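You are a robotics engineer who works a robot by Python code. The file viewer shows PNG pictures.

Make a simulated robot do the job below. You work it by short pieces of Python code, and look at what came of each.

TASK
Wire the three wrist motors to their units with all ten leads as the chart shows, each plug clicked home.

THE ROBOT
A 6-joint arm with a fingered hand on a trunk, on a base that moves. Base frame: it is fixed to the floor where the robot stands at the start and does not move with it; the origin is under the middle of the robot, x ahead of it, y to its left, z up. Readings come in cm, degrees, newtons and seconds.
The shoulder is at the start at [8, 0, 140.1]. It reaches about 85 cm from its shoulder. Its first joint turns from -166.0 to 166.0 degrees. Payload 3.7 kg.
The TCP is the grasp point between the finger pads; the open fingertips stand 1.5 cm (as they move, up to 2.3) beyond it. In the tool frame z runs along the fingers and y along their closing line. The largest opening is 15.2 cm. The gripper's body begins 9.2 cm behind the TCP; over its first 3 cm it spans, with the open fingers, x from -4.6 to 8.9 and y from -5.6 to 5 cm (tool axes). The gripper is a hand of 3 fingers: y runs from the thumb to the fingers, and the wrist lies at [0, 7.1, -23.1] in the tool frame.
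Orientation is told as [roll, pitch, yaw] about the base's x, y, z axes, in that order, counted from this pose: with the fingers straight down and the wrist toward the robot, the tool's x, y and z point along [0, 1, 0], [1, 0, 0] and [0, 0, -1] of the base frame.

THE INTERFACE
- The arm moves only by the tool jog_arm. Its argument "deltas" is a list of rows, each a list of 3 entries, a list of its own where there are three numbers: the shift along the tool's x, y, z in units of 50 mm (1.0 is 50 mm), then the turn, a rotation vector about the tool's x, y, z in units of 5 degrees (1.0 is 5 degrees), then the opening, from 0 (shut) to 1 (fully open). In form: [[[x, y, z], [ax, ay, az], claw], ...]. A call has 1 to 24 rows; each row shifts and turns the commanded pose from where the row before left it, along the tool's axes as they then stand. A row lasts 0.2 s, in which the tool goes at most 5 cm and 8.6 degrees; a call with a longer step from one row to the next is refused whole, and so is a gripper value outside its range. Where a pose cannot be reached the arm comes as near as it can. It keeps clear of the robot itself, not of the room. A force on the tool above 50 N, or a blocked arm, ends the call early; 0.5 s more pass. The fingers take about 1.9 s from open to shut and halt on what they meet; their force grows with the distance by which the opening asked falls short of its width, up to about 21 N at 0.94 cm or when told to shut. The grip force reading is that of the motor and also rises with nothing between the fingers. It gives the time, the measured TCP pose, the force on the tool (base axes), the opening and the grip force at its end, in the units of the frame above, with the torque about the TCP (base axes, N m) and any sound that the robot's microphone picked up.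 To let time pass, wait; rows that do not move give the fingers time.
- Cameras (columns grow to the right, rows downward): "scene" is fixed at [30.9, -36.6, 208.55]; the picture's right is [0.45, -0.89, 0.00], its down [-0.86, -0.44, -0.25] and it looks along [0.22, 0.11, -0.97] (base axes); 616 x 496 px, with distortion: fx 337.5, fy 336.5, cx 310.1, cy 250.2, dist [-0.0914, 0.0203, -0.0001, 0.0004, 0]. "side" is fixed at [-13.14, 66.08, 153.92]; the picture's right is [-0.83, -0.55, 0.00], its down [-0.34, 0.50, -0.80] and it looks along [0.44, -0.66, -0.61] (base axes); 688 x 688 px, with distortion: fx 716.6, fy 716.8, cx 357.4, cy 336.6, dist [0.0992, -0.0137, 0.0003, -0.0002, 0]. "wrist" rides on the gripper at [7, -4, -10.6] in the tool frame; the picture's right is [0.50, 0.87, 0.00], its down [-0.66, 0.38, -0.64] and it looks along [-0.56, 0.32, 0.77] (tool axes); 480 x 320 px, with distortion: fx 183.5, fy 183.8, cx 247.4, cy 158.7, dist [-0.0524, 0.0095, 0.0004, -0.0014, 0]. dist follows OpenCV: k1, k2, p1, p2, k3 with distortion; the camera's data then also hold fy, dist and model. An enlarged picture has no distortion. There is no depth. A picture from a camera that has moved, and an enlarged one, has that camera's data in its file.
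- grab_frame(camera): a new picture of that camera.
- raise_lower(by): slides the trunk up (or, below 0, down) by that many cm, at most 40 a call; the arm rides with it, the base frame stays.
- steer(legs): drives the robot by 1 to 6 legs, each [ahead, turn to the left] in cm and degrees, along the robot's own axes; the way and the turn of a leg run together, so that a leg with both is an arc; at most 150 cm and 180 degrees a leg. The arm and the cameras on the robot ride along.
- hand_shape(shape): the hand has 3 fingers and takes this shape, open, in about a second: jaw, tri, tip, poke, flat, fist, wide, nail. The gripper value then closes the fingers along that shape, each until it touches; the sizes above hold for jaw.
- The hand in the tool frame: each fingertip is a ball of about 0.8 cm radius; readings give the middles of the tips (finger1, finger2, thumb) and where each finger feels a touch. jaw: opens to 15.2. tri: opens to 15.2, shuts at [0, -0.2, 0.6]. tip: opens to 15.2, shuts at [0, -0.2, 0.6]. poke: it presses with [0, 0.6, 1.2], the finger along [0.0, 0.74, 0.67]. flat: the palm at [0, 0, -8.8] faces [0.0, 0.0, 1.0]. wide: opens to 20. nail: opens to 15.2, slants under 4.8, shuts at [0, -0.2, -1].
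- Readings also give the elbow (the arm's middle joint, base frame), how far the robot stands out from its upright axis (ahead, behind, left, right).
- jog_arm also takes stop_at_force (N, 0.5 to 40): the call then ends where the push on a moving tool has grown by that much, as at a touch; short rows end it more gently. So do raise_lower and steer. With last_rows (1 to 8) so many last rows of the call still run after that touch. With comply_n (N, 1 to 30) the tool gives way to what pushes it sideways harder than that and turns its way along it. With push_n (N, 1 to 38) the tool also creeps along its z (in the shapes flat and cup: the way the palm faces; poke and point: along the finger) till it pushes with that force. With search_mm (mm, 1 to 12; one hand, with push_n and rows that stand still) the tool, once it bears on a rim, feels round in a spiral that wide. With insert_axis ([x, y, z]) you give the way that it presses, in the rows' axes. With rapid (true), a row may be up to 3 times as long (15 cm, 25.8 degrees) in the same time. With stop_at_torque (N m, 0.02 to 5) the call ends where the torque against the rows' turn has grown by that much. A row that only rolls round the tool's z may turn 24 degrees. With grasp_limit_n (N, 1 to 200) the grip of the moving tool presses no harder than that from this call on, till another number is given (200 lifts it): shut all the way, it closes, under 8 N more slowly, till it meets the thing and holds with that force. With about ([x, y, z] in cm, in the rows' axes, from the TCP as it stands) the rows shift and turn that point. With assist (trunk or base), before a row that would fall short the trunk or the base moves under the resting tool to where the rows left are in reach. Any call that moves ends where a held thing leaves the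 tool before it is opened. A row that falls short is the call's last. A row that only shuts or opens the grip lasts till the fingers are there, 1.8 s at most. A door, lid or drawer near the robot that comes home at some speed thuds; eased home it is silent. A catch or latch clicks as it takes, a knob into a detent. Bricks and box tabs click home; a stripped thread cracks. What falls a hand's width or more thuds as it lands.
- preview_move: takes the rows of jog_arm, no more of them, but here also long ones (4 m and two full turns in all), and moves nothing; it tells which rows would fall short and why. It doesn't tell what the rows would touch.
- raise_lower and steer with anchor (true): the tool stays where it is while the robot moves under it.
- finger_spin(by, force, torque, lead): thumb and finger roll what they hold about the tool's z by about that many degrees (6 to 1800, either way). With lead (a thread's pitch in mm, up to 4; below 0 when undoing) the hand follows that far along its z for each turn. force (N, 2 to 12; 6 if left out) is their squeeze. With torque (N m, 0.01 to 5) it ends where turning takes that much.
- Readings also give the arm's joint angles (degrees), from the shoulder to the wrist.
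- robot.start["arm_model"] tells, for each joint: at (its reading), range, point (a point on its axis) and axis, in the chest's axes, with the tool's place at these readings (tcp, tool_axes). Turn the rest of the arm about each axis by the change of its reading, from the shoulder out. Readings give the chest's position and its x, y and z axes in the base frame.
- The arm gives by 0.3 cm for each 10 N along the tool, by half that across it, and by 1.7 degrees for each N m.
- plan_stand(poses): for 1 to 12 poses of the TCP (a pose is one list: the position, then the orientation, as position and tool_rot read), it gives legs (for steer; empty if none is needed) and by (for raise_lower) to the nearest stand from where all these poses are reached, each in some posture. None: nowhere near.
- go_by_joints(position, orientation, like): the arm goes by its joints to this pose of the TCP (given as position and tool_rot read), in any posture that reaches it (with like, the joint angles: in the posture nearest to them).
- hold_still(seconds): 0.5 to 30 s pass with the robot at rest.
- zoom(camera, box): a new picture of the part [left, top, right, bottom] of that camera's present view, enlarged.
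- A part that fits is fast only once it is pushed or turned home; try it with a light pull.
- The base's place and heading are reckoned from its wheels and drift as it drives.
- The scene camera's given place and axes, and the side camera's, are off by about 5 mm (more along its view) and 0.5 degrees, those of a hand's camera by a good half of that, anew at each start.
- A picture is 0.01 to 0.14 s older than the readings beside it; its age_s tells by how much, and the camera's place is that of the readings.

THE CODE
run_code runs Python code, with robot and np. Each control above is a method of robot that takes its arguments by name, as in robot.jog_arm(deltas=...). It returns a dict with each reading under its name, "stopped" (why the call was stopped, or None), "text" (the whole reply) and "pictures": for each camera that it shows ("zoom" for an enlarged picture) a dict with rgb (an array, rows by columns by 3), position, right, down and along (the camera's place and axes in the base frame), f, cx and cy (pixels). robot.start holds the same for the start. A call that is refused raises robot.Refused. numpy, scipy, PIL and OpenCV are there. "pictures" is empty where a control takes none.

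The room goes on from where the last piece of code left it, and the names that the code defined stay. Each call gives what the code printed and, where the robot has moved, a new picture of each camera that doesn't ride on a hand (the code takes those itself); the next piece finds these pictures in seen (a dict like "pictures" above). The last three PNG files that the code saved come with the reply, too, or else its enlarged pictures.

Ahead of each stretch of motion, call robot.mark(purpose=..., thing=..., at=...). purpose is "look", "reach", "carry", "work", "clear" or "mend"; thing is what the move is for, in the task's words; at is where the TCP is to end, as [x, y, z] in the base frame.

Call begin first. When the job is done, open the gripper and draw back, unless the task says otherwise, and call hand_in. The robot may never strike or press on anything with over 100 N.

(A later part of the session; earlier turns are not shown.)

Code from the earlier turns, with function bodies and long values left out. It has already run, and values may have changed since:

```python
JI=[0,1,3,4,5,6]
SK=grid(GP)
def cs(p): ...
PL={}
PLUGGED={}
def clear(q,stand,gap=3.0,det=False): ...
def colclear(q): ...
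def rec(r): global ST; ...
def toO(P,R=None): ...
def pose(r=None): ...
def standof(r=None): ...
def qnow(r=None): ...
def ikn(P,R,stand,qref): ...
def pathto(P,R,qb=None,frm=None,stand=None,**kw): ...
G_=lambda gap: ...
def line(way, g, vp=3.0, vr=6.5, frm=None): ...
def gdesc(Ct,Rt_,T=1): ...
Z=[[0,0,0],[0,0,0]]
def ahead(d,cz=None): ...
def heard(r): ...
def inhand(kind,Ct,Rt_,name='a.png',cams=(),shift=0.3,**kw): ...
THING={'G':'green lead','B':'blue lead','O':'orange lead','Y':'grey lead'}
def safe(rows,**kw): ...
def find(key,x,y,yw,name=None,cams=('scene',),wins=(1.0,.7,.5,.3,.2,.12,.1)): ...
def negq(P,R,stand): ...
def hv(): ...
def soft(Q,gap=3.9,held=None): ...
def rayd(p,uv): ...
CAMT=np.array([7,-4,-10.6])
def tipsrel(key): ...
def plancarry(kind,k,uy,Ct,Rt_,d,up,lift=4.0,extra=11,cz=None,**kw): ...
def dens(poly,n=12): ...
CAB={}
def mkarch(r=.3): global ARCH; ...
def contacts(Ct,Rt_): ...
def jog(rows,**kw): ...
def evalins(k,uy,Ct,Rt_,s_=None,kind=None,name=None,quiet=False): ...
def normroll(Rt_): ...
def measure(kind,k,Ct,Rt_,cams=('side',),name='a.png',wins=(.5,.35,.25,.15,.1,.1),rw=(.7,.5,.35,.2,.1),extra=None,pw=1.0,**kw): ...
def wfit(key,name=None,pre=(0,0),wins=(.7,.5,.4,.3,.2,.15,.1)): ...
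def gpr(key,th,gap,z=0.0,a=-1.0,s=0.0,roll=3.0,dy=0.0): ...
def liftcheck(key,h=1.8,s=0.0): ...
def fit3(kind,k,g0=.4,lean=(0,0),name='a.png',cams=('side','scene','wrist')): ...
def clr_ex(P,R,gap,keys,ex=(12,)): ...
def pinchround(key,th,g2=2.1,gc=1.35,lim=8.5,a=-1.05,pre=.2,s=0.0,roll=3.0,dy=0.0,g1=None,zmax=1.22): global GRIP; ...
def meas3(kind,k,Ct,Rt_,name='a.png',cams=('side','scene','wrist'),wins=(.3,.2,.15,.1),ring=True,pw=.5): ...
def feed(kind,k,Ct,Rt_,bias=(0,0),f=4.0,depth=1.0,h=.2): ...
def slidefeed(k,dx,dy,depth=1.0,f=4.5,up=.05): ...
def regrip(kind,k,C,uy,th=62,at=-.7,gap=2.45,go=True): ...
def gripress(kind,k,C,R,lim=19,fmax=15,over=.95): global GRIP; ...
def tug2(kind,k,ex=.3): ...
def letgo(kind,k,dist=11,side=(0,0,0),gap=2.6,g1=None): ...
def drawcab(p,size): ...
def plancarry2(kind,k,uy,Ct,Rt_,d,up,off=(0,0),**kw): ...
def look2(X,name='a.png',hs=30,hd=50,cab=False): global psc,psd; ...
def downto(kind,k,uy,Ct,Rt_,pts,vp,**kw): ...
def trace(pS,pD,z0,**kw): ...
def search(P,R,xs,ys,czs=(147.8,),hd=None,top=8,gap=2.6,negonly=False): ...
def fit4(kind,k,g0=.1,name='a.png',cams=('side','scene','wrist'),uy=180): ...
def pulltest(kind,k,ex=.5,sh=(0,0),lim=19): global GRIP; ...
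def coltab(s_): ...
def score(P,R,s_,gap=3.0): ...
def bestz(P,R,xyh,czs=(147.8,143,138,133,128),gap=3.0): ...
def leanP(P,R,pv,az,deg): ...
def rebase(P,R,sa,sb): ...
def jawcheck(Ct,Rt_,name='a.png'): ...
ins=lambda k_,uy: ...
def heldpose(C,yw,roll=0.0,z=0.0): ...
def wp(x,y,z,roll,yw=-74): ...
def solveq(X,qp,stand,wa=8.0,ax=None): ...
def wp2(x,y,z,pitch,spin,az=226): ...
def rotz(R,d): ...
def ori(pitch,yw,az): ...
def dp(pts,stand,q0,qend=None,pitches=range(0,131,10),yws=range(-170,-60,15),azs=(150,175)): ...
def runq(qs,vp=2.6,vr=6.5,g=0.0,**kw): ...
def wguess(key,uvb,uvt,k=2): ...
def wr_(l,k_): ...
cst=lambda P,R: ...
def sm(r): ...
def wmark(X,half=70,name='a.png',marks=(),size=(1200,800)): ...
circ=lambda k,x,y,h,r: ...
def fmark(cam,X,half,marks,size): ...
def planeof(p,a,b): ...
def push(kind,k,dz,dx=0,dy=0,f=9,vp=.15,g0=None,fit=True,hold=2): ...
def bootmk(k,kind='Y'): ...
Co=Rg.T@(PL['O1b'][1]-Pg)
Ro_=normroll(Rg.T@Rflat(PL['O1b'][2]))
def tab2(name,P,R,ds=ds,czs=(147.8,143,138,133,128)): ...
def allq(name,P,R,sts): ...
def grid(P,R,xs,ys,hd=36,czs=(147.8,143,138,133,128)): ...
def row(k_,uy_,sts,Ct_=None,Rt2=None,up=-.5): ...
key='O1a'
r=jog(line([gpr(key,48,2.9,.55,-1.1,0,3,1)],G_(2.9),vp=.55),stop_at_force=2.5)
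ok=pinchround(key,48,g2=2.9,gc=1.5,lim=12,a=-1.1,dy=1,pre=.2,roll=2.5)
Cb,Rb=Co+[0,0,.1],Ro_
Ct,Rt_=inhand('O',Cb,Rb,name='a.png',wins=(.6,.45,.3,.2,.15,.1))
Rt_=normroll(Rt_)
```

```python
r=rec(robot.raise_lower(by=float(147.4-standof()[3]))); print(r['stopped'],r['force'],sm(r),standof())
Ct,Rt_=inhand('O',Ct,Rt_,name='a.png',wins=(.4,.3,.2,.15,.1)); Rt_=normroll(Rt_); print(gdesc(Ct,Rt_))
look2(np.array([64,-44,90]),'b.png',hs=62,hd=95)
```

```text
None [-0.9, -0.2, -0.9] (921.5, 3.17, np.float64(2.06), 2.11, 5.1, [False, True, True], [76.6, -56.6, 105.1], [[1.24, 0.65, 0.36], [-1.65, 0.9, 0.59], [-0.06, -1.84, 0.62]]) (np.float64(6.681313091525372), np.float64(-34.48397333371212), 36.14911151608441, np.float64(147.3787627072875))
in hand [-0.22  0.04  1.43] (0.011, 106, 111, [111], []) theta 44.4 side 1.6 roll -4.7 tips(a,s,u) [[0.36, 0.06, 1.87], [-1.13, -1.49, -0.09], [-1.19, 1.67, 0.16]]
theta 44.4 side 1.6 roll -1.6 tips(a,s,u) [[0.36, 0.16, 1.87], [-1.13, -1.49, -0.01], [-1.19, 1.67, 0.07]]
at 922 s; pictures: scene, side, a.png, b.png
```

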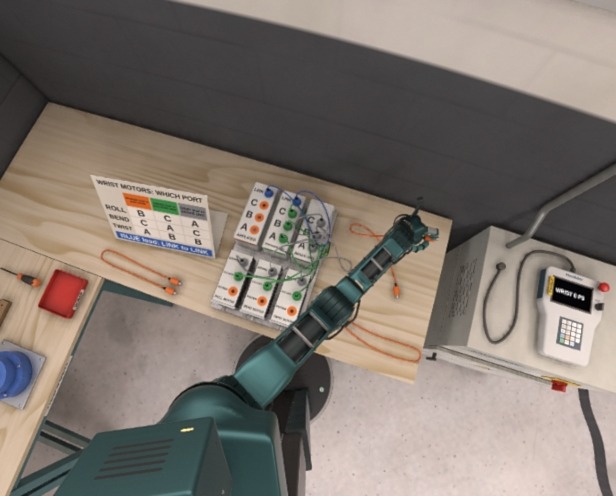

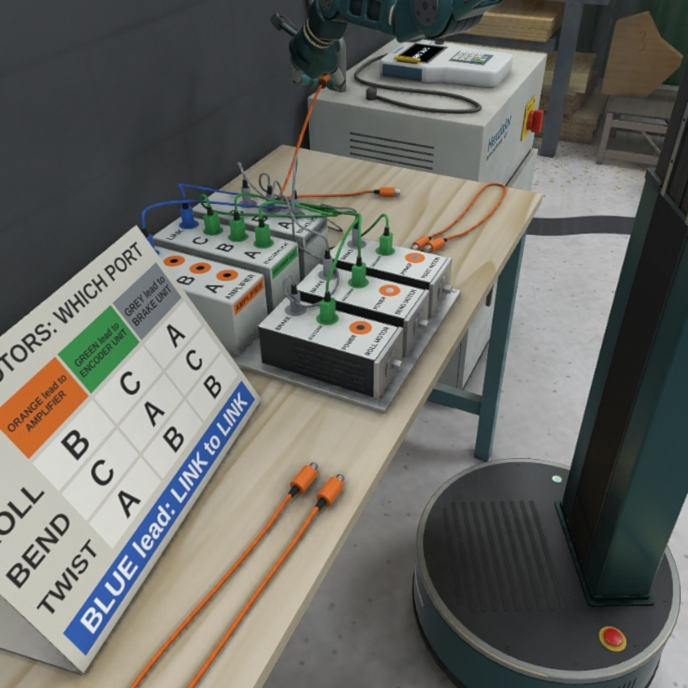

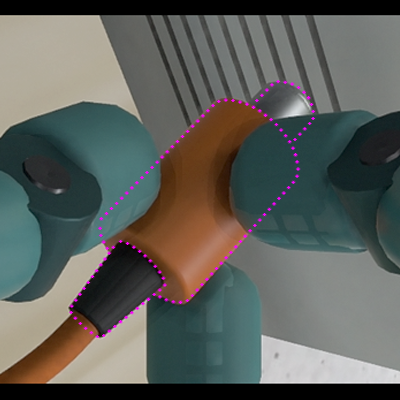

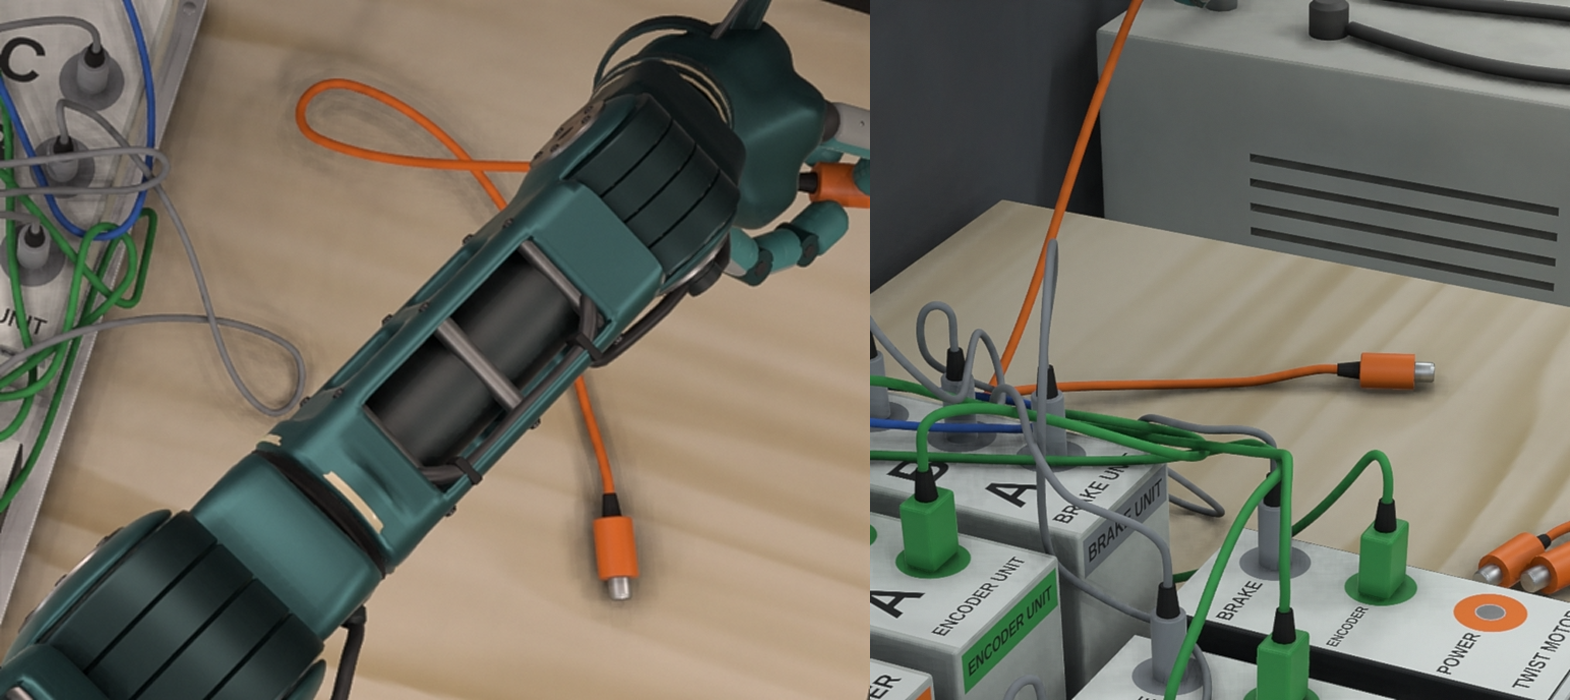

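```python
k='bend_pow'; uy=280
way=np.array([[76.6,-56.6,105],[60,-54,107],[47,-47,107],[39,-35,105],[35.5,-17,101]])
W_=dens(way,12)
cst=lambda P,R:.7*np.linalg.norm(P[:,None]-W_[None],axis=2).min(1)
PAD=3.0; pre,rows,Ps,Rs,Q=plancarry('O',k,uy,Ct,Rt_,0,4.0,lift=0,extra=8,vp=2.6,vr=6,cost=cst); PAD=2
print([round(colclear(q),1) for q in Q[::2]])
```

```text
rows 29 len 67 arm clr 15.6 hand clr 3.6 margin 7.5 zmax 107 q [ 54.  49.   0.  39.  12. -46.  88.] [ 55. -11.   0. 105.  73. -91. 133.]
[[  0  77 -57 105  81 -49 116  54  49  39  12 -46  88  22  22  22  22]
 [  2  74 -57 105  78 -50 116  56  43  53  14 -55  91  19  22  19  22]
 [  4  70 -56 106  74 -51 118  59  34  72  18 -67  95  17  23  17  23]
 [  6  65 -55 107  69 -51 119  62  27  88  22 -75  98  17  22  17  22]
 [  8  60 -54 107  64 -51 119  65  20 101  26 -82 102  17  22  17  22]
 [ 10  55 -52 107  59 -50 120  68  13 112  30 -87 105  18  21  18  21]
 [ 12  51 -50 107  54 -49 120  71   7 121  34 -91 109  19  19  19  19]
 [ 14  47 -46 107  51 -47 120  73   1 129  38 -94 112  21  16  21  16]
 [ 16  43 -43 106  47 -44 119  74  -5 135  42 -96 116  23  13  23  13]
 [ 18  41 -38 106  45 -41 118  74 -10 138  46 -97 120  24   9  24   9]
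 [ 20  39 -34 105  43 -38 117  72 -14 140  51 -97 124  24   5  24   5]
 [ 22  37 -29 104  42 -35 115  70 -18 138  56 -97 127  23   3  23   3]
 [ 24  36 -25 103  42 -31 112  66 -19 133  62 -95 131  21   3  21   3]
 [ 26  35 -21 101  43 -28 109  62 -18 124  67 -94 133  17   3  17   3]
 [ 28  35 -18  99  45 -26 104  56 -13 108  72 -91 133  11   0  11   0]]
[np.float64(24.9), np.float64(22.5), np.float64(18.9), np.float64(15.6), np.float64(12.8), np.float64(10.7), np.float64(9.0), np.float64(7.7), np.float64(6.7), np.float64(5.8), np.float64(4.9), np.float64(4.1), np.float64(3.4), np.float64(3.1), np.float64(4.3)]
at 922 s; pictures: none, as the robot has not moved
```

```python
for uy_ in (180,195,210,225,240,250,260,270,280):
    evalins(k,uy_,Ct,Rt_)
sts=[ahead(d,147.8) for d in (0,-4,-8,-12,-16)]
for uy_ in (180,195,240,250,260,270): row(k,uy_,sts,Ct,Rt_)
find('O1b',60,-56,-150,'a.png',wins=(2,1.5,1,.7,.5,.3,.2,.1)); print(PL['O1b'])
```

```text
bend_pow 180   4/ 16/18 hard {'motors': (0.4, 1)} soft {} cam [ 24.1 -25.   98.1]
bend_pow 195 -11/ 17/19 hard {'motors': (0.4, 1)} soft {} cam [ 26.7 -27.6  98.1]
bend_pow 210 -44/ 17/19 hard {'motors': (0.4, 1)} soft {} cam [ 29.9 -29.4  98.1]
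bend_pow 225 -68/ 16/18 hard {'motors': (0.4, 1)} soft {} cam [ 33.5 -30.4  98.1]
bend_pow 240 -18/ 14/15 hard {'motors': (0.4, 1)} soft {} cam [ 37.3 -30.3  98.1]
bend_pow 250  -1/ 13/13 hard {'motors': (0.4, 1)} soft {} cam [ 39.7 -29.7  98.1]
bend_pow 260  10/ 12/11 hard {'motors': (0.4, 1), 'bend_enc': (1.0, 13)} soft {'G3': (0.4, 20)} cam [ 41.9 -28.8  98.1]
bend_pow 270  20/ 12/ 9 hard {'motors': (0.4, 1), 'bend_enc': (0.6, 13)} soft {'G3': (-1.7, 20)} cam [ 44.  -27.4  98.1]
bend_pow 280  27/ 12/ 7 hard {'motors': (0.4, 1), 'bend_enc': (0.4, 13)} soft {'G1': (0.3, 15), 'G3': (0.1, 21), 'Yq0': (0.2, 20)} cam [ 45.8 -25.7  98.1]
bend_pow  180   4 -49 -19 100 | -68 -111 -34| 12 -41 -14 97 | -71 -103 -39 | 17 -34 -9 93 | -72 -98 -41   | 22 -30 -4 87 | -73 -93 -43   | 26 -26 2 80 | -73 -89 -43    
bend_pow  195 -12 -49 -28 106 | -71 -95 -36 |-10 -37 -23 103 | -74 -85 -42 |  2 -30 -18 100 | -74 -78 -46 | 19 -24 -12 95 | -74 -74 -48  | 39 -21 -6 89 | -74 -70 -50   
bend_pow  240 -18 53 -33 108 | 81 -45 124   |-25 37 -29 106 | 78 -30 133   |-15 27 -23 103 | 70 -22 144   |  1 22 -17 99 | 59 -18 156    |  5 18 -11 94 | 49 -16 167    
bend_pow  250  -1 58 -28 105 | 77 -61 125   | -5 45 -24 103 | 76 -48 130   |  2 36 -19 100 | 74 -40 136   | 16 29 -13 96 | 70 -34 141    | 26 25 -7 91 | 68 -30 146     
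bend_pow  260  10 59 -22 102 | 75 -72 125   | 10 48 -18 100 | 75 -62 129   | 19 40 -13 96 | 74 -54 133    | 33 34 -8 91 | 73 -48 135     | 35 29 -2 86 | 73 -44 137     
bend_pow  270  20 58 -16 98 | 74 -80 124    | 25 49 -12 95 | 74 -72 127    | 35 42 -7 91 | 74 -66 130     | 41 36 -2 85 | 74 -60 131     | 41 32 4 79 | 75 -56 131      
O1b moved [7.05 2.62 0.  ] yaw -150.0 -> -141.1 (0.01, 40, 44, [44], [])
('O', array([ 67.05, -53.38,  83.4 ]), -141.0856085001602)
at 924 s; pictures: a.png
```

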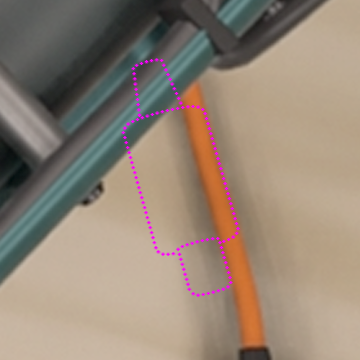

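```python
k='twist_pow'
for uy_ in (215,225,235,245): evalins(k,uy_,Ct,Rt_); row(k,uy_,sts[:2],Ct,Rt_)
uy=232
way=np.array([[76.6,-56.6,105],[60,-54,104],[48,-47,102],[40,-36,99.5],[36.8,-27.5,98]]); W_=dens(way,12)
cst=lambda P,R:.5*np.linalg.norm(P[:,None]-W_[None],axis=2).min(1)
PAD=2.0; pre,rows,Ps,Rs,Q=plancarry('O',k,uy,Ct,Rt_,0,3.2,lift=0,extra=4,vp=2.6,vr=6,cost=cst); PAD=2
print([round(colclear(q),1) for q in Q[::2]])
```

```text
twist_pow 215  31/ 17/19 hard {'motors': (0.4, 1)} soft {} cam [ 32.7 -40.7  98.1]
twist_pow 215  31 90 -35 108 | 80 -56 120   | -4 62 -33 108 | 83 -30 128   
twist_pow 225  37/ 16/18 hard {'motors': (0.4, 1)} soft {} cam [ 35.1 -41.2  98.1]
twist_pow 225  37 92 -29 106 | 77 -69 122   | 15 72 -28 106 | 78 -50 127   
twist_pow 235  37/ 17/19 hard {'motors': (0.4, 1)} soft {} cam [ 37.6 -41.3  98.1]
twist_pow 235  37 91 -23 103 | 75 -78 122   | 24 76 -23 103 | 76 -63 126   
twist_pow 245  30/ 17/19 hard {'motors': (0.5, 0)} soft {} cam [ 40.1 -41.   98.1]
twist_pow 245  30 88 -18 99 | 74 -85 122    | 30 76 -17 99 | 75 -74 126    
rows 23 len 54 arm clr 19.8 hand clr 3.2 margin 22.7 zmax 105 q [ 54.  49.   0.  39.  12. -46.  88.] [ 91. -27.   0. 114.  73. -78. 130.]
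[[  0  77 -57 105  81 -49 116  54  49  39  12 -46  88  22  22  22  22]
 [  2  74 -57 105  78 -51 116  57  44  52  16 -57  92  20  23  20  23]
 [  4  69 -56 105  74 -53 117  61  37  67  23 -69  98  19  24  19  24]
 [  6  64 -55 104  69 -54 117  65  31  80  29 -78 104  18  24  18  24]
 [  8  59 -54 104  64 -54 116  70  25  90  35 -84 109  18  22  18  22]
 [ 10  55 -51 103  59 -54 115  74  18  99  41 -88 113  19  19  19  19]
 [ 12  51 -49 102  55 -53 114  78  12 105  47 -91 118  20  17  20  17]
 [ 14  47 -46 102  51 -52 113  82   5 111  53 -91 122  21  14  21  14]
 [ 16  44 -42 101  47 -50 111  85  -3 115  59 -90 126  22  11  22  11]
 [ 18  41 -38 100  44 -47 109  88 -10 117  64 -88 129  22   7  22   7]
 [ 20  39 -33  99  40 -45 106  90 -18 117  68 -84 130  22   4  22   4]
 [ 22  37 -29  98  37 -41 103  91 -26 115  73 -79 131  21   1  21   1]]
[np.float64(24.9), np.float64(22.7), np.float64(19.3), np.float64(16.0), np.float64(13.0), np.float64(10.5), np.float64(8.7), np.float64(7.4), np.float64(6.7), np.float64(6.4), np.float64(6.5), np.float64(6.4)]
at 924 s; pictures: none, as the robot has not moved
```

```python
robot.mark(purpose='carry',thing='orange lead (twist motor power port)',at=toO(SK[k]+[0,0,3]).tolist())
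r=safe(pre+rows,grasp_limit_n=16); print(sm(r),r['force'])
Ct,Rt_=inhand('O',Ct,Rt_,name='c.png',wins=(.6,.4,.3,.2,.15,.1)); Rt_=normroll(Rt_)
Ct,Rt_=measure('O',k,Ct,Rt_,pw=0)
look2(np.array([50,-42,88]),'b.png',hs=75,hd=100)
```

```text
(929.2, 3.05, np.float64(1.94), 2.05, 8.6, [True, True, True], [35.9, -28.0, 96.8], [[0.87, 0.46, 0.16], [-1.6, 0.87, 0.52], [0.02, -1.71, 0.54]]) [0.0, 0.3, -1.1]
in hand [-0.34  0.03  1.59] (0.011, 94, 101, [101], []) theta 50.4 side 2.5 roll -0.6 tips(a,s,u) [[-0.3, 0.2, 1.89], [-1.19, -1.41, 0.16], [-1.23, 1.63, 0.26]]
rings {'twist_pow': 72, 'twist_enc': 55, 'twist_brake': 45, 'bend_enc': 45, 'bend_brake': 29, 'encA': 8} res 0.007 seen-read [0.02 0.31 0.11] rot [ 0.11 -0.04 -0.6 ]
(0.01, 207, 228, [98, 130], [[0.0, 0.0]])
tip-socket (rig) [0.45 0.74 3.13] lean 4.2 7.0 u yaw 52.4
theta 52.2 side 3.3 roll -2.5 tips(a,s,u) [[-0.25, 0.03, 1.74], [-1.06, -1.53, -0.08], [-1.15, 1.51, 0.14]] 8.6
at 929 s; pictures: scene, side, c.png, a.png, b.png
```

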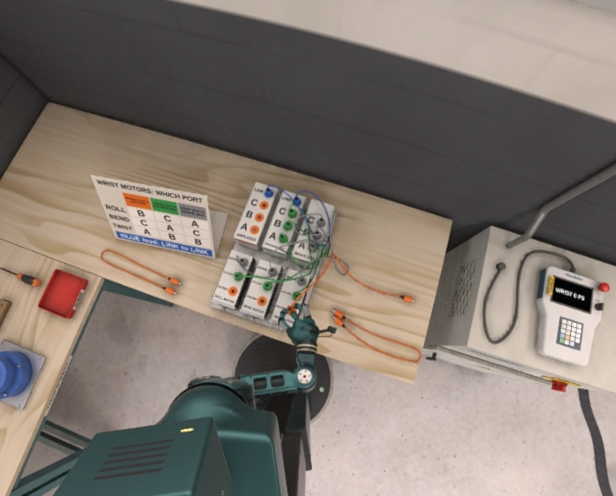

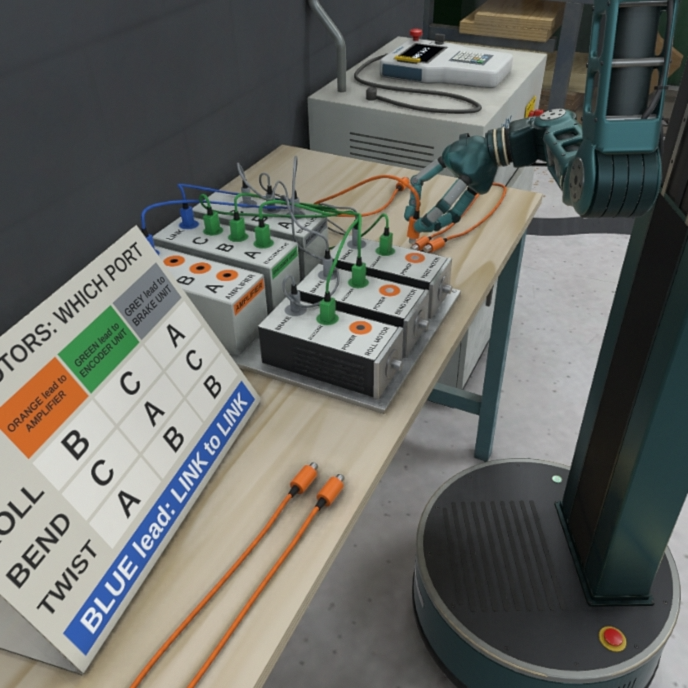

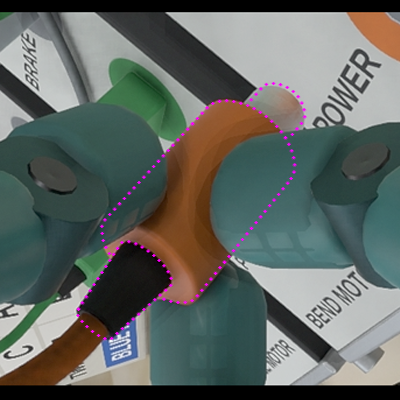

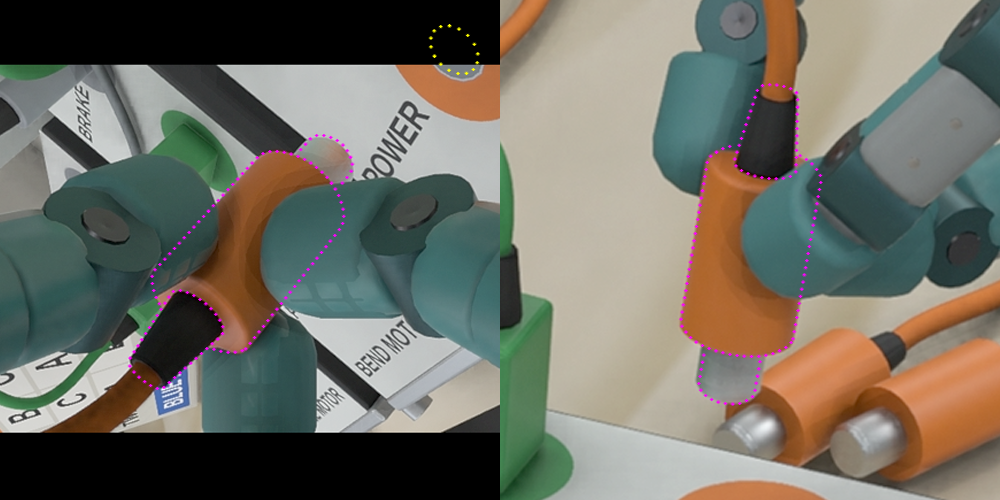

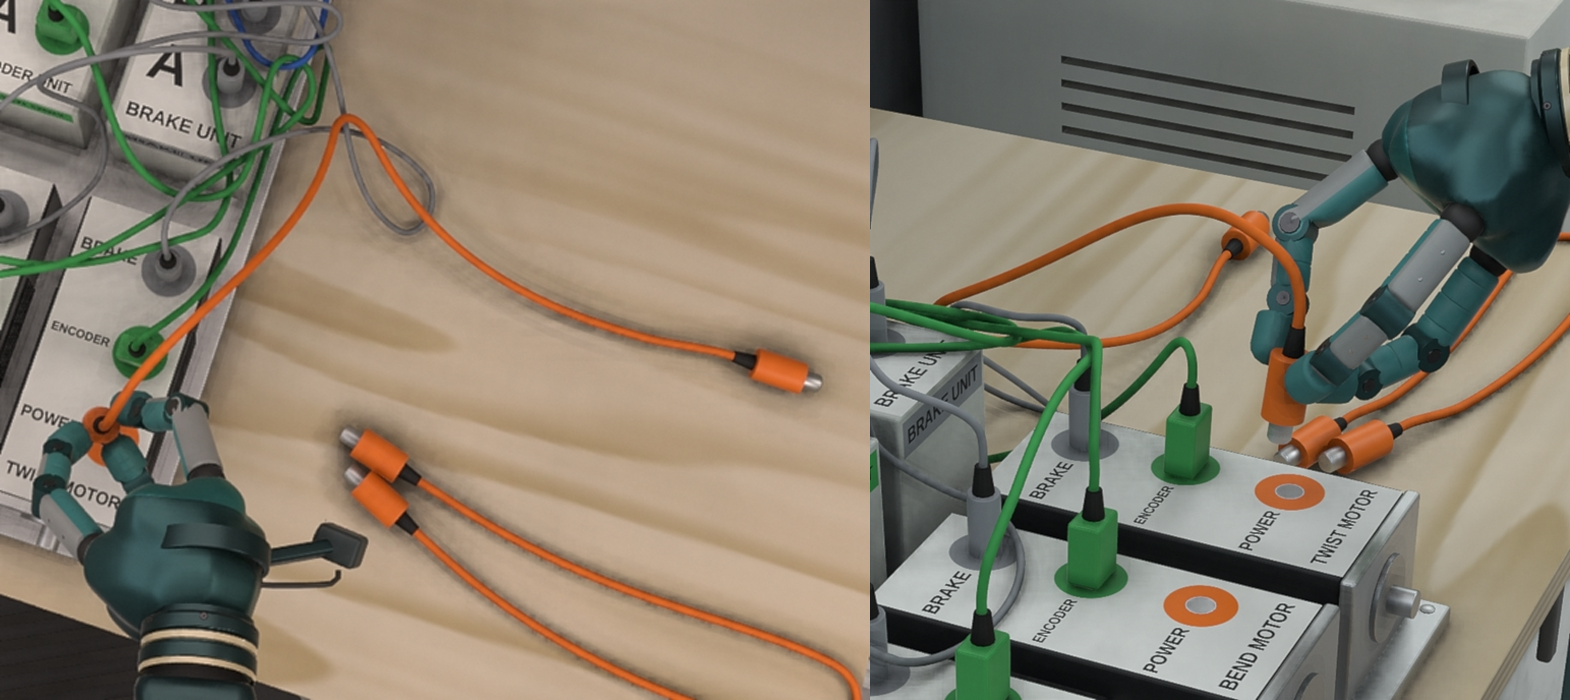

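```python
r=downto('O',k,uy,Ct,Rt_,[(0,0,1.6),(0,0,.45)],[.6,.4],stop_at_force=3.5); print(sm(r))
Ct,Rt_=meas3('O',k,Ct,Rt_)
```

```text
[0.2, -1.2, -0.3] 8.7 3.05 [[0.42, 0.77, 1.09], [-1.37, 0.43, 0.64], [-0.3, -1.18, 0.5]] []
(931.2, 3.05, np.float64(1.94), 2.1, 8.7, [True, True, True], [35.8, -28.2, 94.5], [[0.87, 0.46, 0.16], [-1.6, 0.87, 0.52], [0.02, -1.71, 0.54]])
rings {'twist_pow': 44, 'twist_enc': 54, 'twist_brake': 41, 'bend_brake': 30, 'roll_pow': 57, 'roll_enc': 19} res 0.006 seen-read [-0.09 -0.06 -0.14] rot [ 0.1  -0.07 -0.67]
tip [-0.1  -0.02  0.48] lean [0.6 0.7] (0.011, 235, 265, [110, 65, 90], [[0.03, -0.04], [0.01, 0.02]])
theta 51.6 side 3.2 roll -2.5 tips(a,s,u) [[-0.27, 0.04, 1.75], [-1.1, -1.52, -0.06], [-1.19, 1.51, 0.15]]
at 931 s; pictures: scene, side, a.png
```

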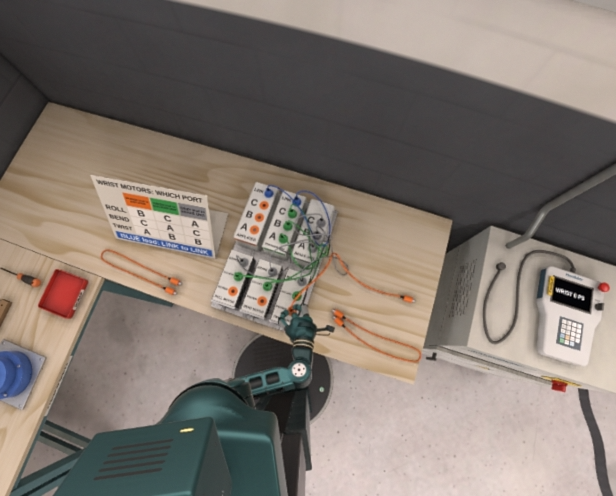

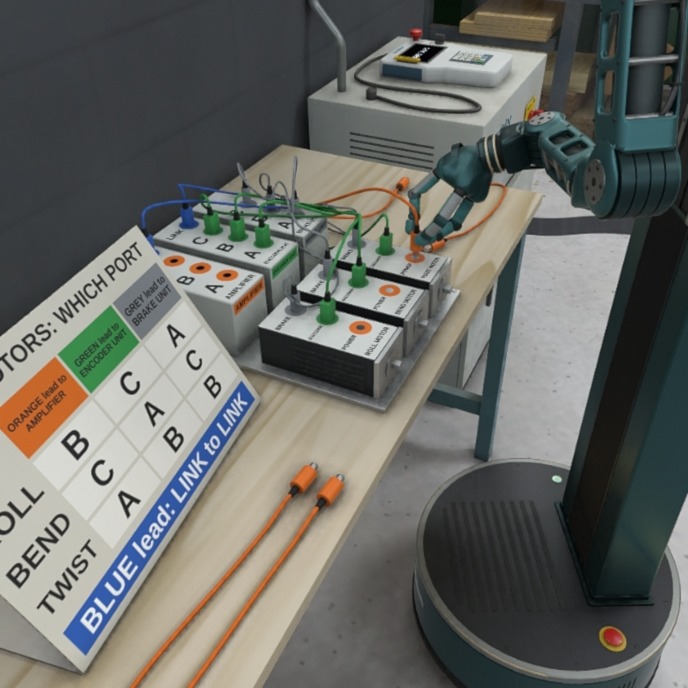

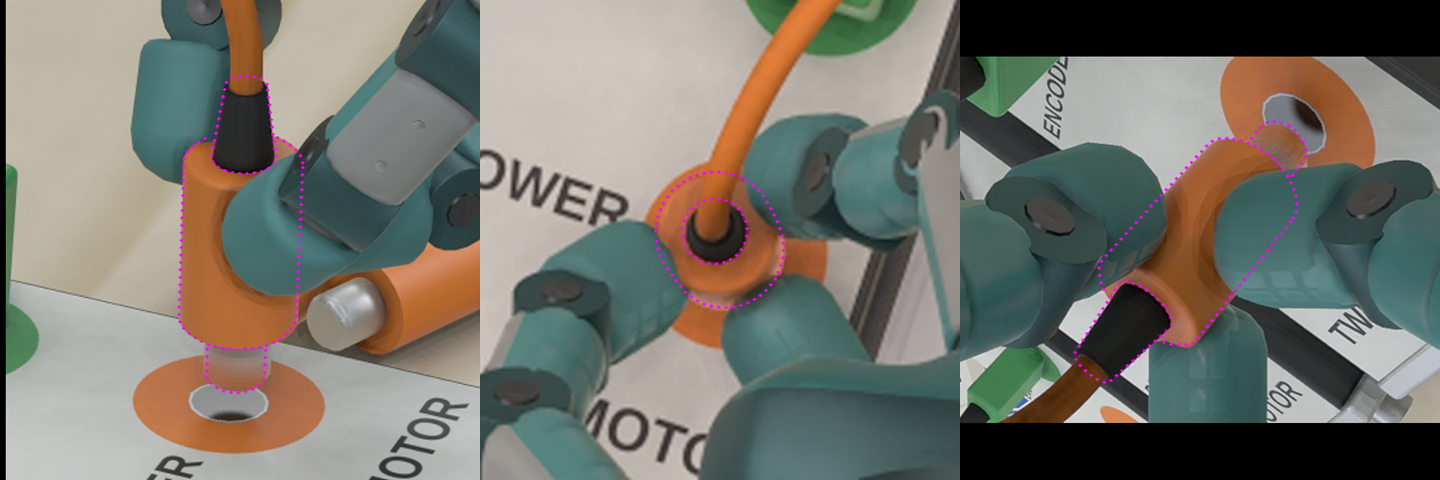

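```python
robot.mark(purpose='work',thing='orange lead (twist motor power port)',at=toO(pose()[0]-[0,0,1.7]).tolist())
e=feed('O',k,Ct,Rt_,bias=(0,0),f=4,depth=.85,h=.2); print(sm(ST))
C2,R2=fit3('O',k,max(.1,1.2+e[2]),(0,0))
```

```text
STOPPED: stopped in row 12: the force on the tool changed by as much as was ask
rings {'twist_pow': 34, 'twist_enc': 54, 'twist_brake': 42, 'bend_brake': 28, 'roll_pow': 72, 'roll_enc': 34} res 0.005 seen-read [ 0.04 -0.01  0.02] rot [ 0.16  0.01 -0.71]
fed [-0.1  -0.09 -0.62] (array([ 0.9, -0.1, -2.8]), array([-5.,  8., -2.])) 11.5 3.01 []
(934.1, 3.01, np.float64(1.95), 2.04, 11.5, [True, True, True], [35.8, -28.3, 93.4], [[0.79, 0.48, 0.13], [-1.5, 0.89, 0.51], [0.02, -1.71, 0.54]])
rings {'twist_pow': 35, 'twist_enc': 54, 'twist_brake': 42, 'bend_brake': 22, 'roll_pow': 72, 'roll_enc': 34} res 0.006 seen-read [ 0.  0. -0.] rot [ 0.16  0.01 -0.7 ]
foot [ 0.   -0.    0.58] lean [-0.5  0.1] (0.016, 235, 271, [111, 69, 91], [[0.06, -0.03], [0.02, -0.01]])
theta 53.0 side 2.8 roll -2.1 tips(a,s,u) [[-0.37, -0.03, 1.78], [-1.06, -1.5, 0.07], [-1.18, 1.51, 0.18]] [([0.11, -0.31, 0.87], 70), ([-1.12, -0.9, -0.07], -5), ([-1.18, 1.04, 0.12], 7)]
at 934 s; pictures: scene, side, a.png
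```

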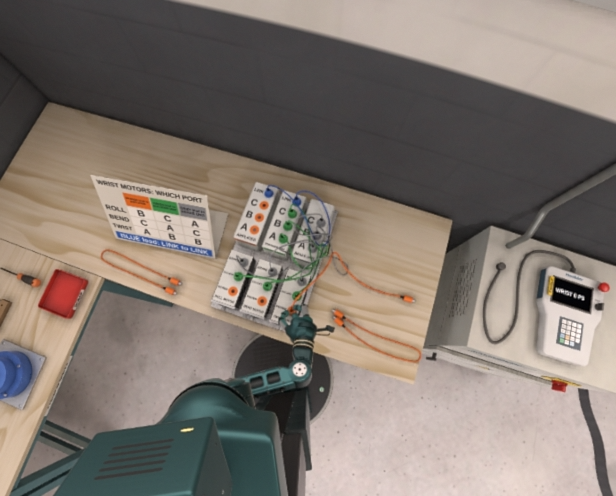

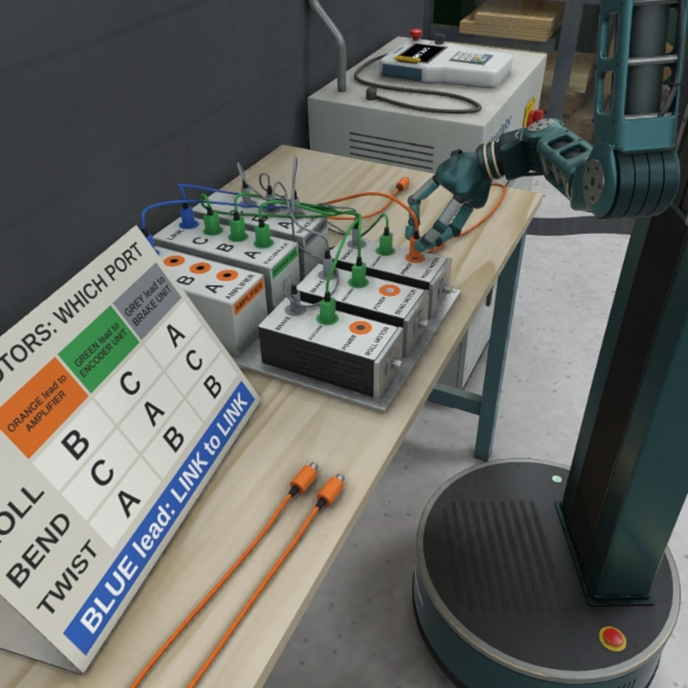

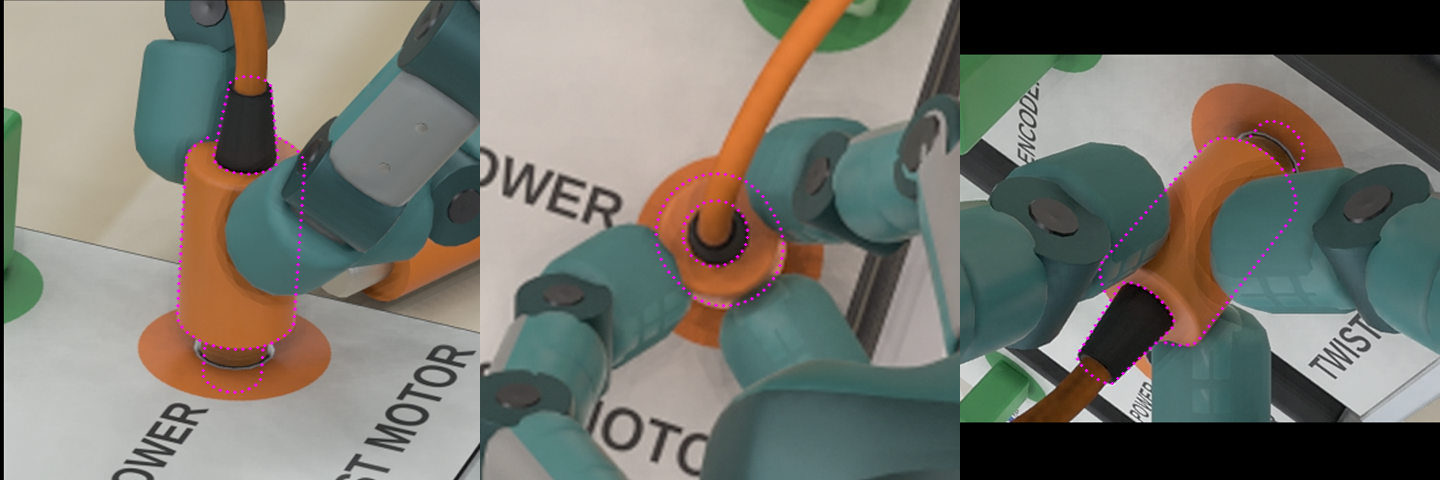

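```python
GRIP=G_(1.15)
C2,R2=push('O',k,1.45,0.03,0,f=15,g0=.1,vp=.16)
```

```text
push (array([-2.6, -2.2, 10.3]), array([-2., 10.,  2.])) ['heard: snap'] (937.0, 2.98, np.float64(1.93), 2.16, 16.1, [True, True, True], [35.8, -28.3, 92.5], [[0.77, 0.32, 0.07], [-1.5, 0.89, 0.51], [-0.02, -1.7, 0.48]])
rings {'twist_pow': 23, 'twist_enc': 54, 'twist_brake': 43, 'bend_pow': 11, 'bend_brake': 25, 'roll_pow': 72, 'roll_enc': 41} res 0.005 seen-read [ 0.02 -0.04  0.05] rot [ 0.15 -0.07 -0.57]
foot [ 0.01 -0.   -0.08] lean [-0.4 -0.4] (0.014, 243, 273, [110, 75, 88], [[0.06, -0.03], [0.02, -0.0]])
theta 52.8 side 3.3 roll -2.5 tips(a,s,u) [[-0.33, 0.1, 1.76], [-0.9, -1.49, 0.08], [-1.1, 1.48, 0.22]] [([0.16, -0.27, 0.99], 75), ([-0.84, -0.96, 0.14], 8), ([-1.1, 0.95, 0.21], 13)]
at 937 s; pictures: scene, side, a.png
```

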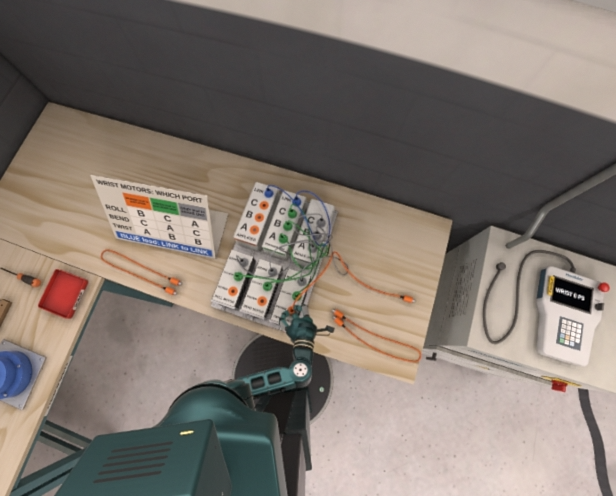

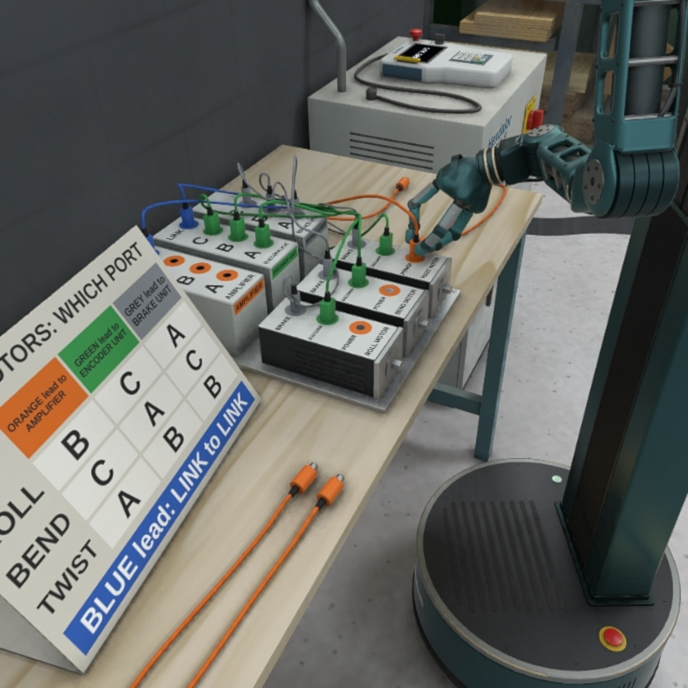

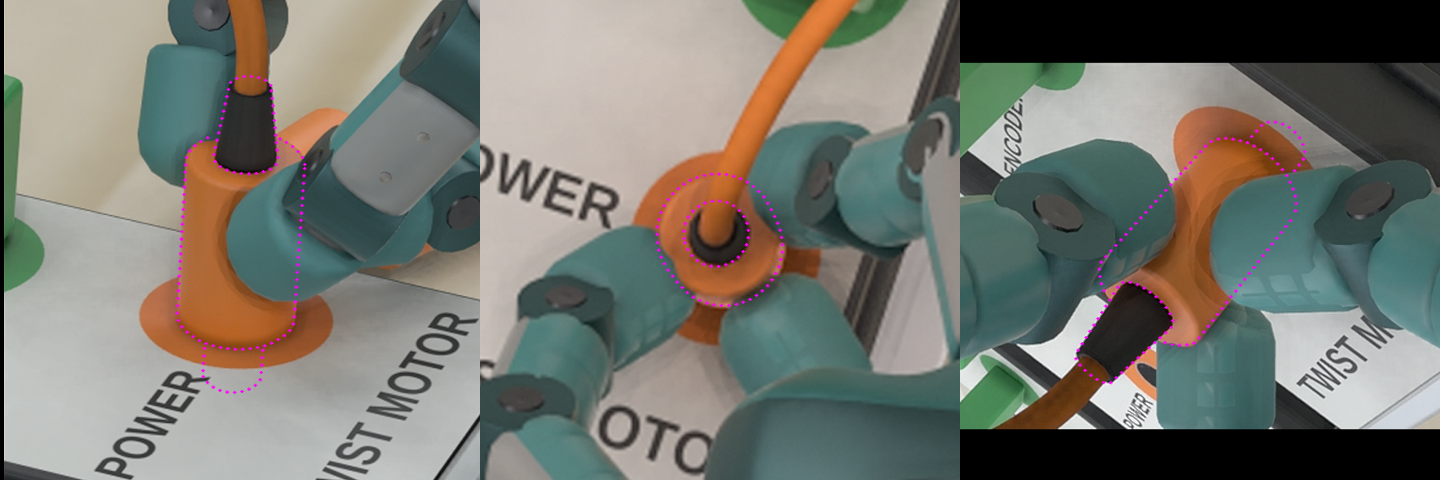

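```python
def tug3(kind,k,tot,lat=None,g0=0.0):
    P_,R_=pose(); F=np.array(ST.get('mean force') or ST['force']); lat=F*[1,1,0]/35 if lat is None else np.r_[lat,0]
    r=jog(line([(P_+lat+[0,0,tot-min(tot*.6,.33)],R_),(P_+lat+[0,0,tot],R_)],0.0,vp=[.3,.17])+[Z+[0.0]]*3); print('tug',r.get('mean force'),heard(r),sm(r))
    return fit3(kind,k,g0,(0,0))
C2,R2=tug3('O',k,1.0)
```

```text
tug [-0.29, -2.48, -8.04] [] (939.1, 2.97, np.float64(1.84), 1.97, 15.7, [True, True, True], [35.7, -28.3, 92.6], [[0.79, 0.46, 0.07], [-1.5, 0.89, 0.51], [0.06, -1.63, 0.6]])
rings {'twist_pow': 22, 'twist_enc': 54, 'twist_brake': 42, 'bend_pow': 9, 'bend_brake': 27, 'roll_pow': 72, 'roll_enc': 35} res 0.005 seen-read [0.09 0.1  0.13] rot [ 0.16  0.01 -0.74]
foot [-0.   -0.   -0.05] lean [-0.1  1.6] (0.014, 242, 259, [108, 64, 87], [[0.05, -0.02], [0.02, 0.0]])
theta 51.8 side 2.2 roll -1.7 tips(a,s,u) [[-0.43, 0.0, 1.83], [-1.12, -1.49, 0.12], [-1.11, 1.47, 0.23]] [([0.09, -0.16, 1.07], 82), ([-1.08, -0.89, 0.02], 1), ([-1.16, 0.95, 0.07], 4)]
at 939 s; pictures: scene, side, a.png
```

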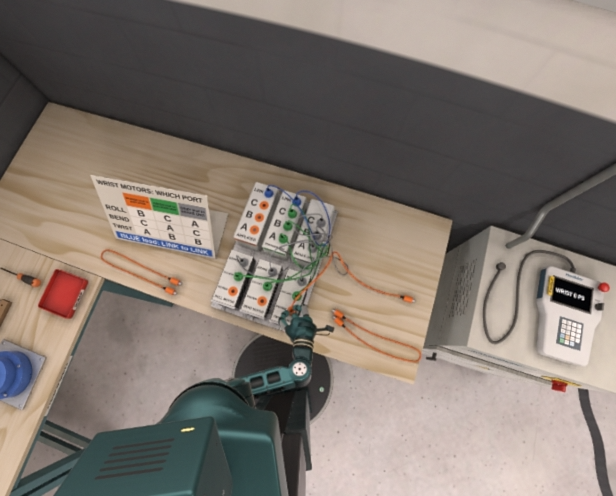

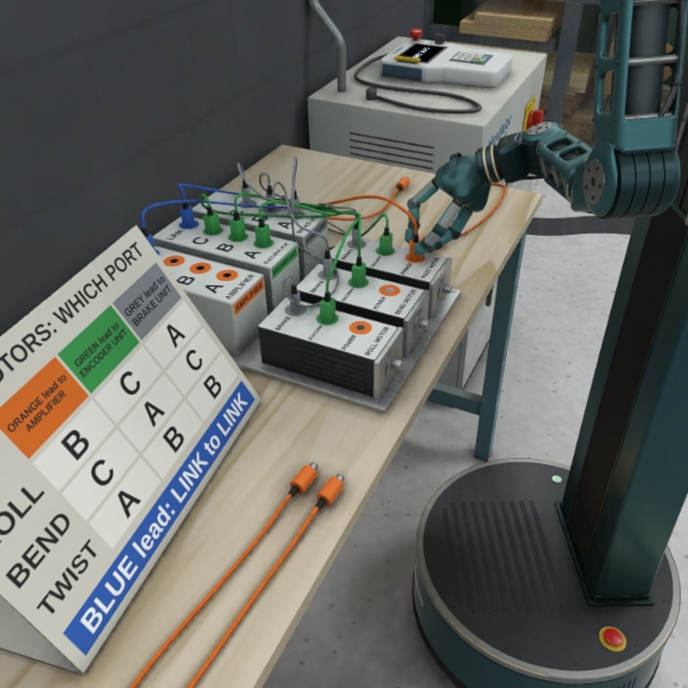

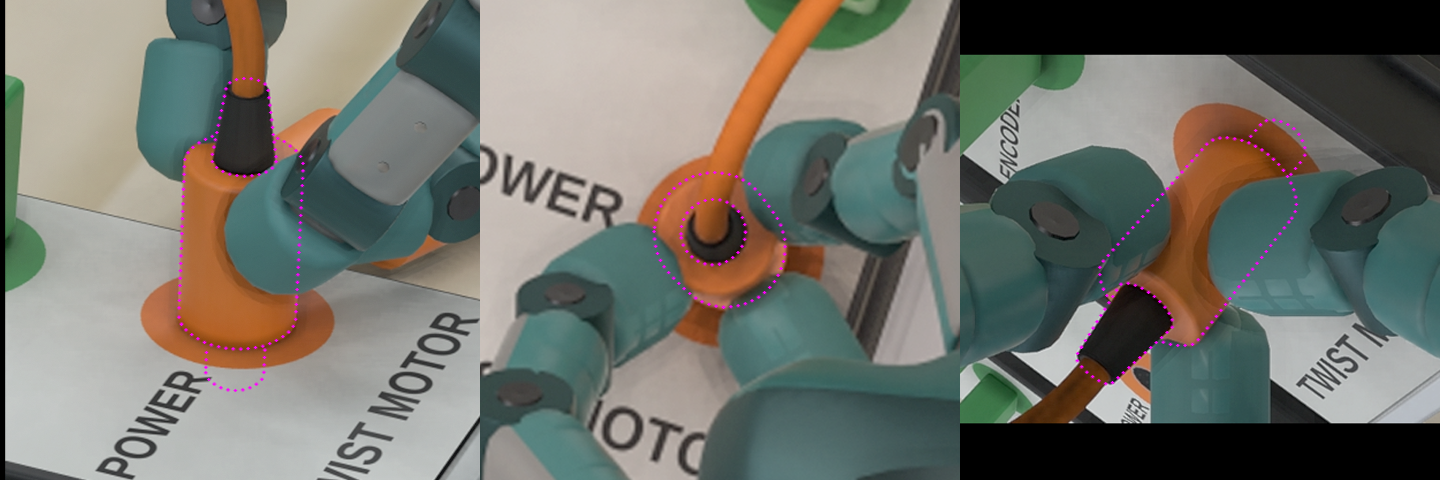

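```python
p=cs(robot.grab_frame(camera='scene')['pictures']['scene']); o,v=rayd(p,np.array([407,299.])); X=o+v*(83.4-o[2])/v[2]; print(X)
find('O1b',X[0],X[1],-80,'a.png'); print(PL['O1b'])
P,R=gpr('O1b',48,2.9,-.3,-1.1)
for cz in (147.4,144,141,138,135): q=negq(P,R,ahead(0,cz)); print(cz,None if q is None else (q.round(),round(score(P,R,ahead(0,cz)),1),clear(q,ahead(0,cz))))
PLUGGED['twist_pow']='O'
for uy_ in (180,195,210,225,240,255,270): evalins('ampA',uy_,Ct,Rt_); row('ampA',uy_,[ahead(0,c) for c in (147.4,143,139)],Ct,Rt_)
```

```text
[ 60.29 -63.03  83.4 ]
O1b moved [ 0.18 -0.17  0.  ] yaw -80.0 -> -81.1 (0.016, 137, 160, [160], [])
('O', array([ 60.47, -63.19,  83.4 ]), -81.09600853150873)
147.4 None
144 (array([ 63.,  30.,   0.,  35.,  10., -22.,  92.]), np.float64(18.7), (np.float64(14.595804482645097), np.float64(-0.3764924584477001)))
141 (array([ 63.,  26.,   0.,  50.,   7., -33.,  95.]), np.float64(34.5), (np.float64(14.59739978742839), np.float64(-0.37480732306792675)))
138 (array([ 63.,  24.,   0.,  61.,   6., -41.,  97.]), np.float64(45.0), (np.float64(12.804800112210597), np.float64(-0.3737833559329147)))
135 (array([ 63.,  22.,   0.,  69.,   5., -48.,  98.]), np.float64(39.2), (np.float64(9.791113085527467), np.float64(-0.3730610630000797)))
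ampA 180  30/ 13/ 7 hard {'units': (0.7, 0)} soft {} cam [ 45.8 -10.2 102.7]
ampA      180  29 -17 19 70 | -68 -86 -57   | 26 -17 19 80 | -68 -89 -66   | 23 -17 19 88 | -68 -92 -74   
ampA 195  46/ 12/ 5 hard {'units': (0.7, 0)} soft {} cam [ 48.3 -12.7 102.7]
ampA      195  28 -13 11 82 | -66 -70 -68   | 28 -13 11 91 | -63 -74 -77   | 28 -13 12 99 | -61 -78 -85   
ampA 210  60/ 12/ 5 hard {'units': (0.7, 0)} soft {} cam [ 51.3 -14.4 102.7]
ampA      210  28 -6 5 89 | -58 -51 -82     | 28 -6 6 98 | -52 -57 -91     | 28 -6 7 105 | -48 -62 -99    
ampA 225  57/ 12/ 5 hard {'units': (0.7, 0)} soft {'Y3': (-1.0, 20)} cam [ 54.7 -15.3 102.7]
ampA      225  29 2 3 92 | -38 -34 -106     | 29 2 3 101 | -31 -42 -115    | 27 2 5 108 | -27 -49 -120    
ampA 240  19/ 11/ 4 hard {'units': (0.7, 0)} soft {'G1': (0.2, 20), 'Y3': (-0.9, 21)} cam [ 58.2 -15.3 102.7]
ampA      240  20 11 4 90 | 5 -26 -152      | 21 11 5 100 | 4 -36 -151     | 22 11 6 107 | 3 -44 -150     
ampA 255   8/ 12/ 5 hard {'units': (0.7, 0)} soft {'G3': (-0.0, 20), 'Yp': (-0.3, 20), 'Y3': (0.4, 18)} cam [ 61.6 -14.4 102.7]
ampA      255   6 19 9 84 | 43 -35 166      |                              |                              
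ampA 270  30/ 11/ 4 hard {'units': (0.7, 0), 'encA': (1.0, 4)} soft {'G1': (0.2, 5), 'Y3': (-0.5, 19)} cam [ 64.6 -12.6 102.7]
ampA      270  24 23 16 74 | 60 -49 144     | 17 23 16 84 | 54 -54 155     | 10 23 17 92 | 49 -59 162
at 939 s; pictures: a.png
```

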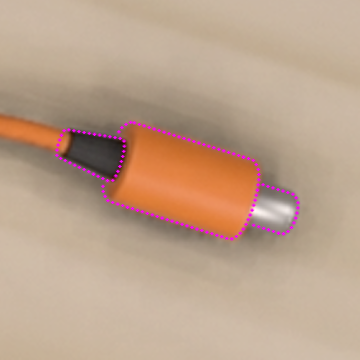

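```python
def release(kind,k,P2,g0=2.55,g1=2.9,g2=3.2,name=None):
    global GRIP
    P0_,R_=pose(); F=np.array(ST.get('mean force') or ST['force']); Pa=P0_+[0,0,min(0,F[2])/30]; P1=Pa+[0,0,.9]-R_[:,2]*.5
    robot.mark(purpose='clear',thing=name or THING[kind],at=toO(P2).tolist())
    rows=line([(Pa,R_)],0.0,vp=1)+[Z+[G_(g0)]]+line([(P1,R_),(P2,R_)],[G_(g1),G_(g2)],vp=[.6,1.8],frm=(Pa,R_))
    GRIP_=GRIP; r=jog(rows); GRIP=G_(g2); PLUGGED[k]=kind; print('released',r['force'],heard(r),r.get('touch')); return r
P0_,R_=pose(); P2=P0_-R_[:,2]*4.0+[0.5,-1.5,1.5]; q2=ikn(P2,R_,standof(),qnow()); print(P2,q2.round(),colclear(q2))
CAB['O1']=np.array([[36.8,-27.1,95],[38,-27.3,98],[42,-28,100],[48,-30,98],[55,-31,93],[61,-33,90],[59,-39,87],[58,-48,84],[59.5,-58,83.4]],float); mkarch()
key='O1b'; PL[key]=('O',PL[key][1]+[.4,0,0],PL[key][2]); DZ=standof()[3]-142
Pg,Rg=gpr(key,49,3.2,2.2,-1.1)
Ps,Rs,Q=pathto(Pg+[0,0,DZ],Rg,qb=negq(Pg+[0,0,DZ],Rg,standof()),frm=(P2,R_,q2),gap=3.2,extra=6,hm=2.6)
print(np.c_[Ps,Ps+Rs@CAMT,Q[:,JI],soft(Q,3),[colclear(q) for q in Q]].round().astype(int)[::2])
```

```text
[ 35.35 -31.52  97.73] [ 96. -26.   0. 120.  66. -82. 130.] 5.278130386047128
rows 15 len 41 arm clr 18.3 hand clr 3.1 margin 27.2 zmax 98 q [ 96. -26.   0. 120.  66. -82. 130.] [ 63.  25.   0.  55.   5. -35.  97.]
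[[ 35 -32  98  36 -43 104  96 -26 120  66 -82 130   0   5]
 [ 37 -35  97  38 -46 105  92 -20 119  61 -81 128   3   6]
 [ 40 -41  95  43 -49 106  85 -12 114  52 -78 123   7   6]
 [ 44 -45  94  48 -51 106  79  -5 107  43 -72 119  12   7]
 [ 49 -50  93  53 -53 106  73   2  99  33 -65 113  10   8]
 [ 53 -54  93  58 -54 105  68   9  87  24 -58 108   8  10]
 [ 57 -58  92  62 -55 104  65  16  74  15 -48 103   7  12]
 [ 60 -62  92  66 -56 103  63  24  58   6 -38  98   7  14]]
at 939 s; pictures: none, as the robot has not moved
```

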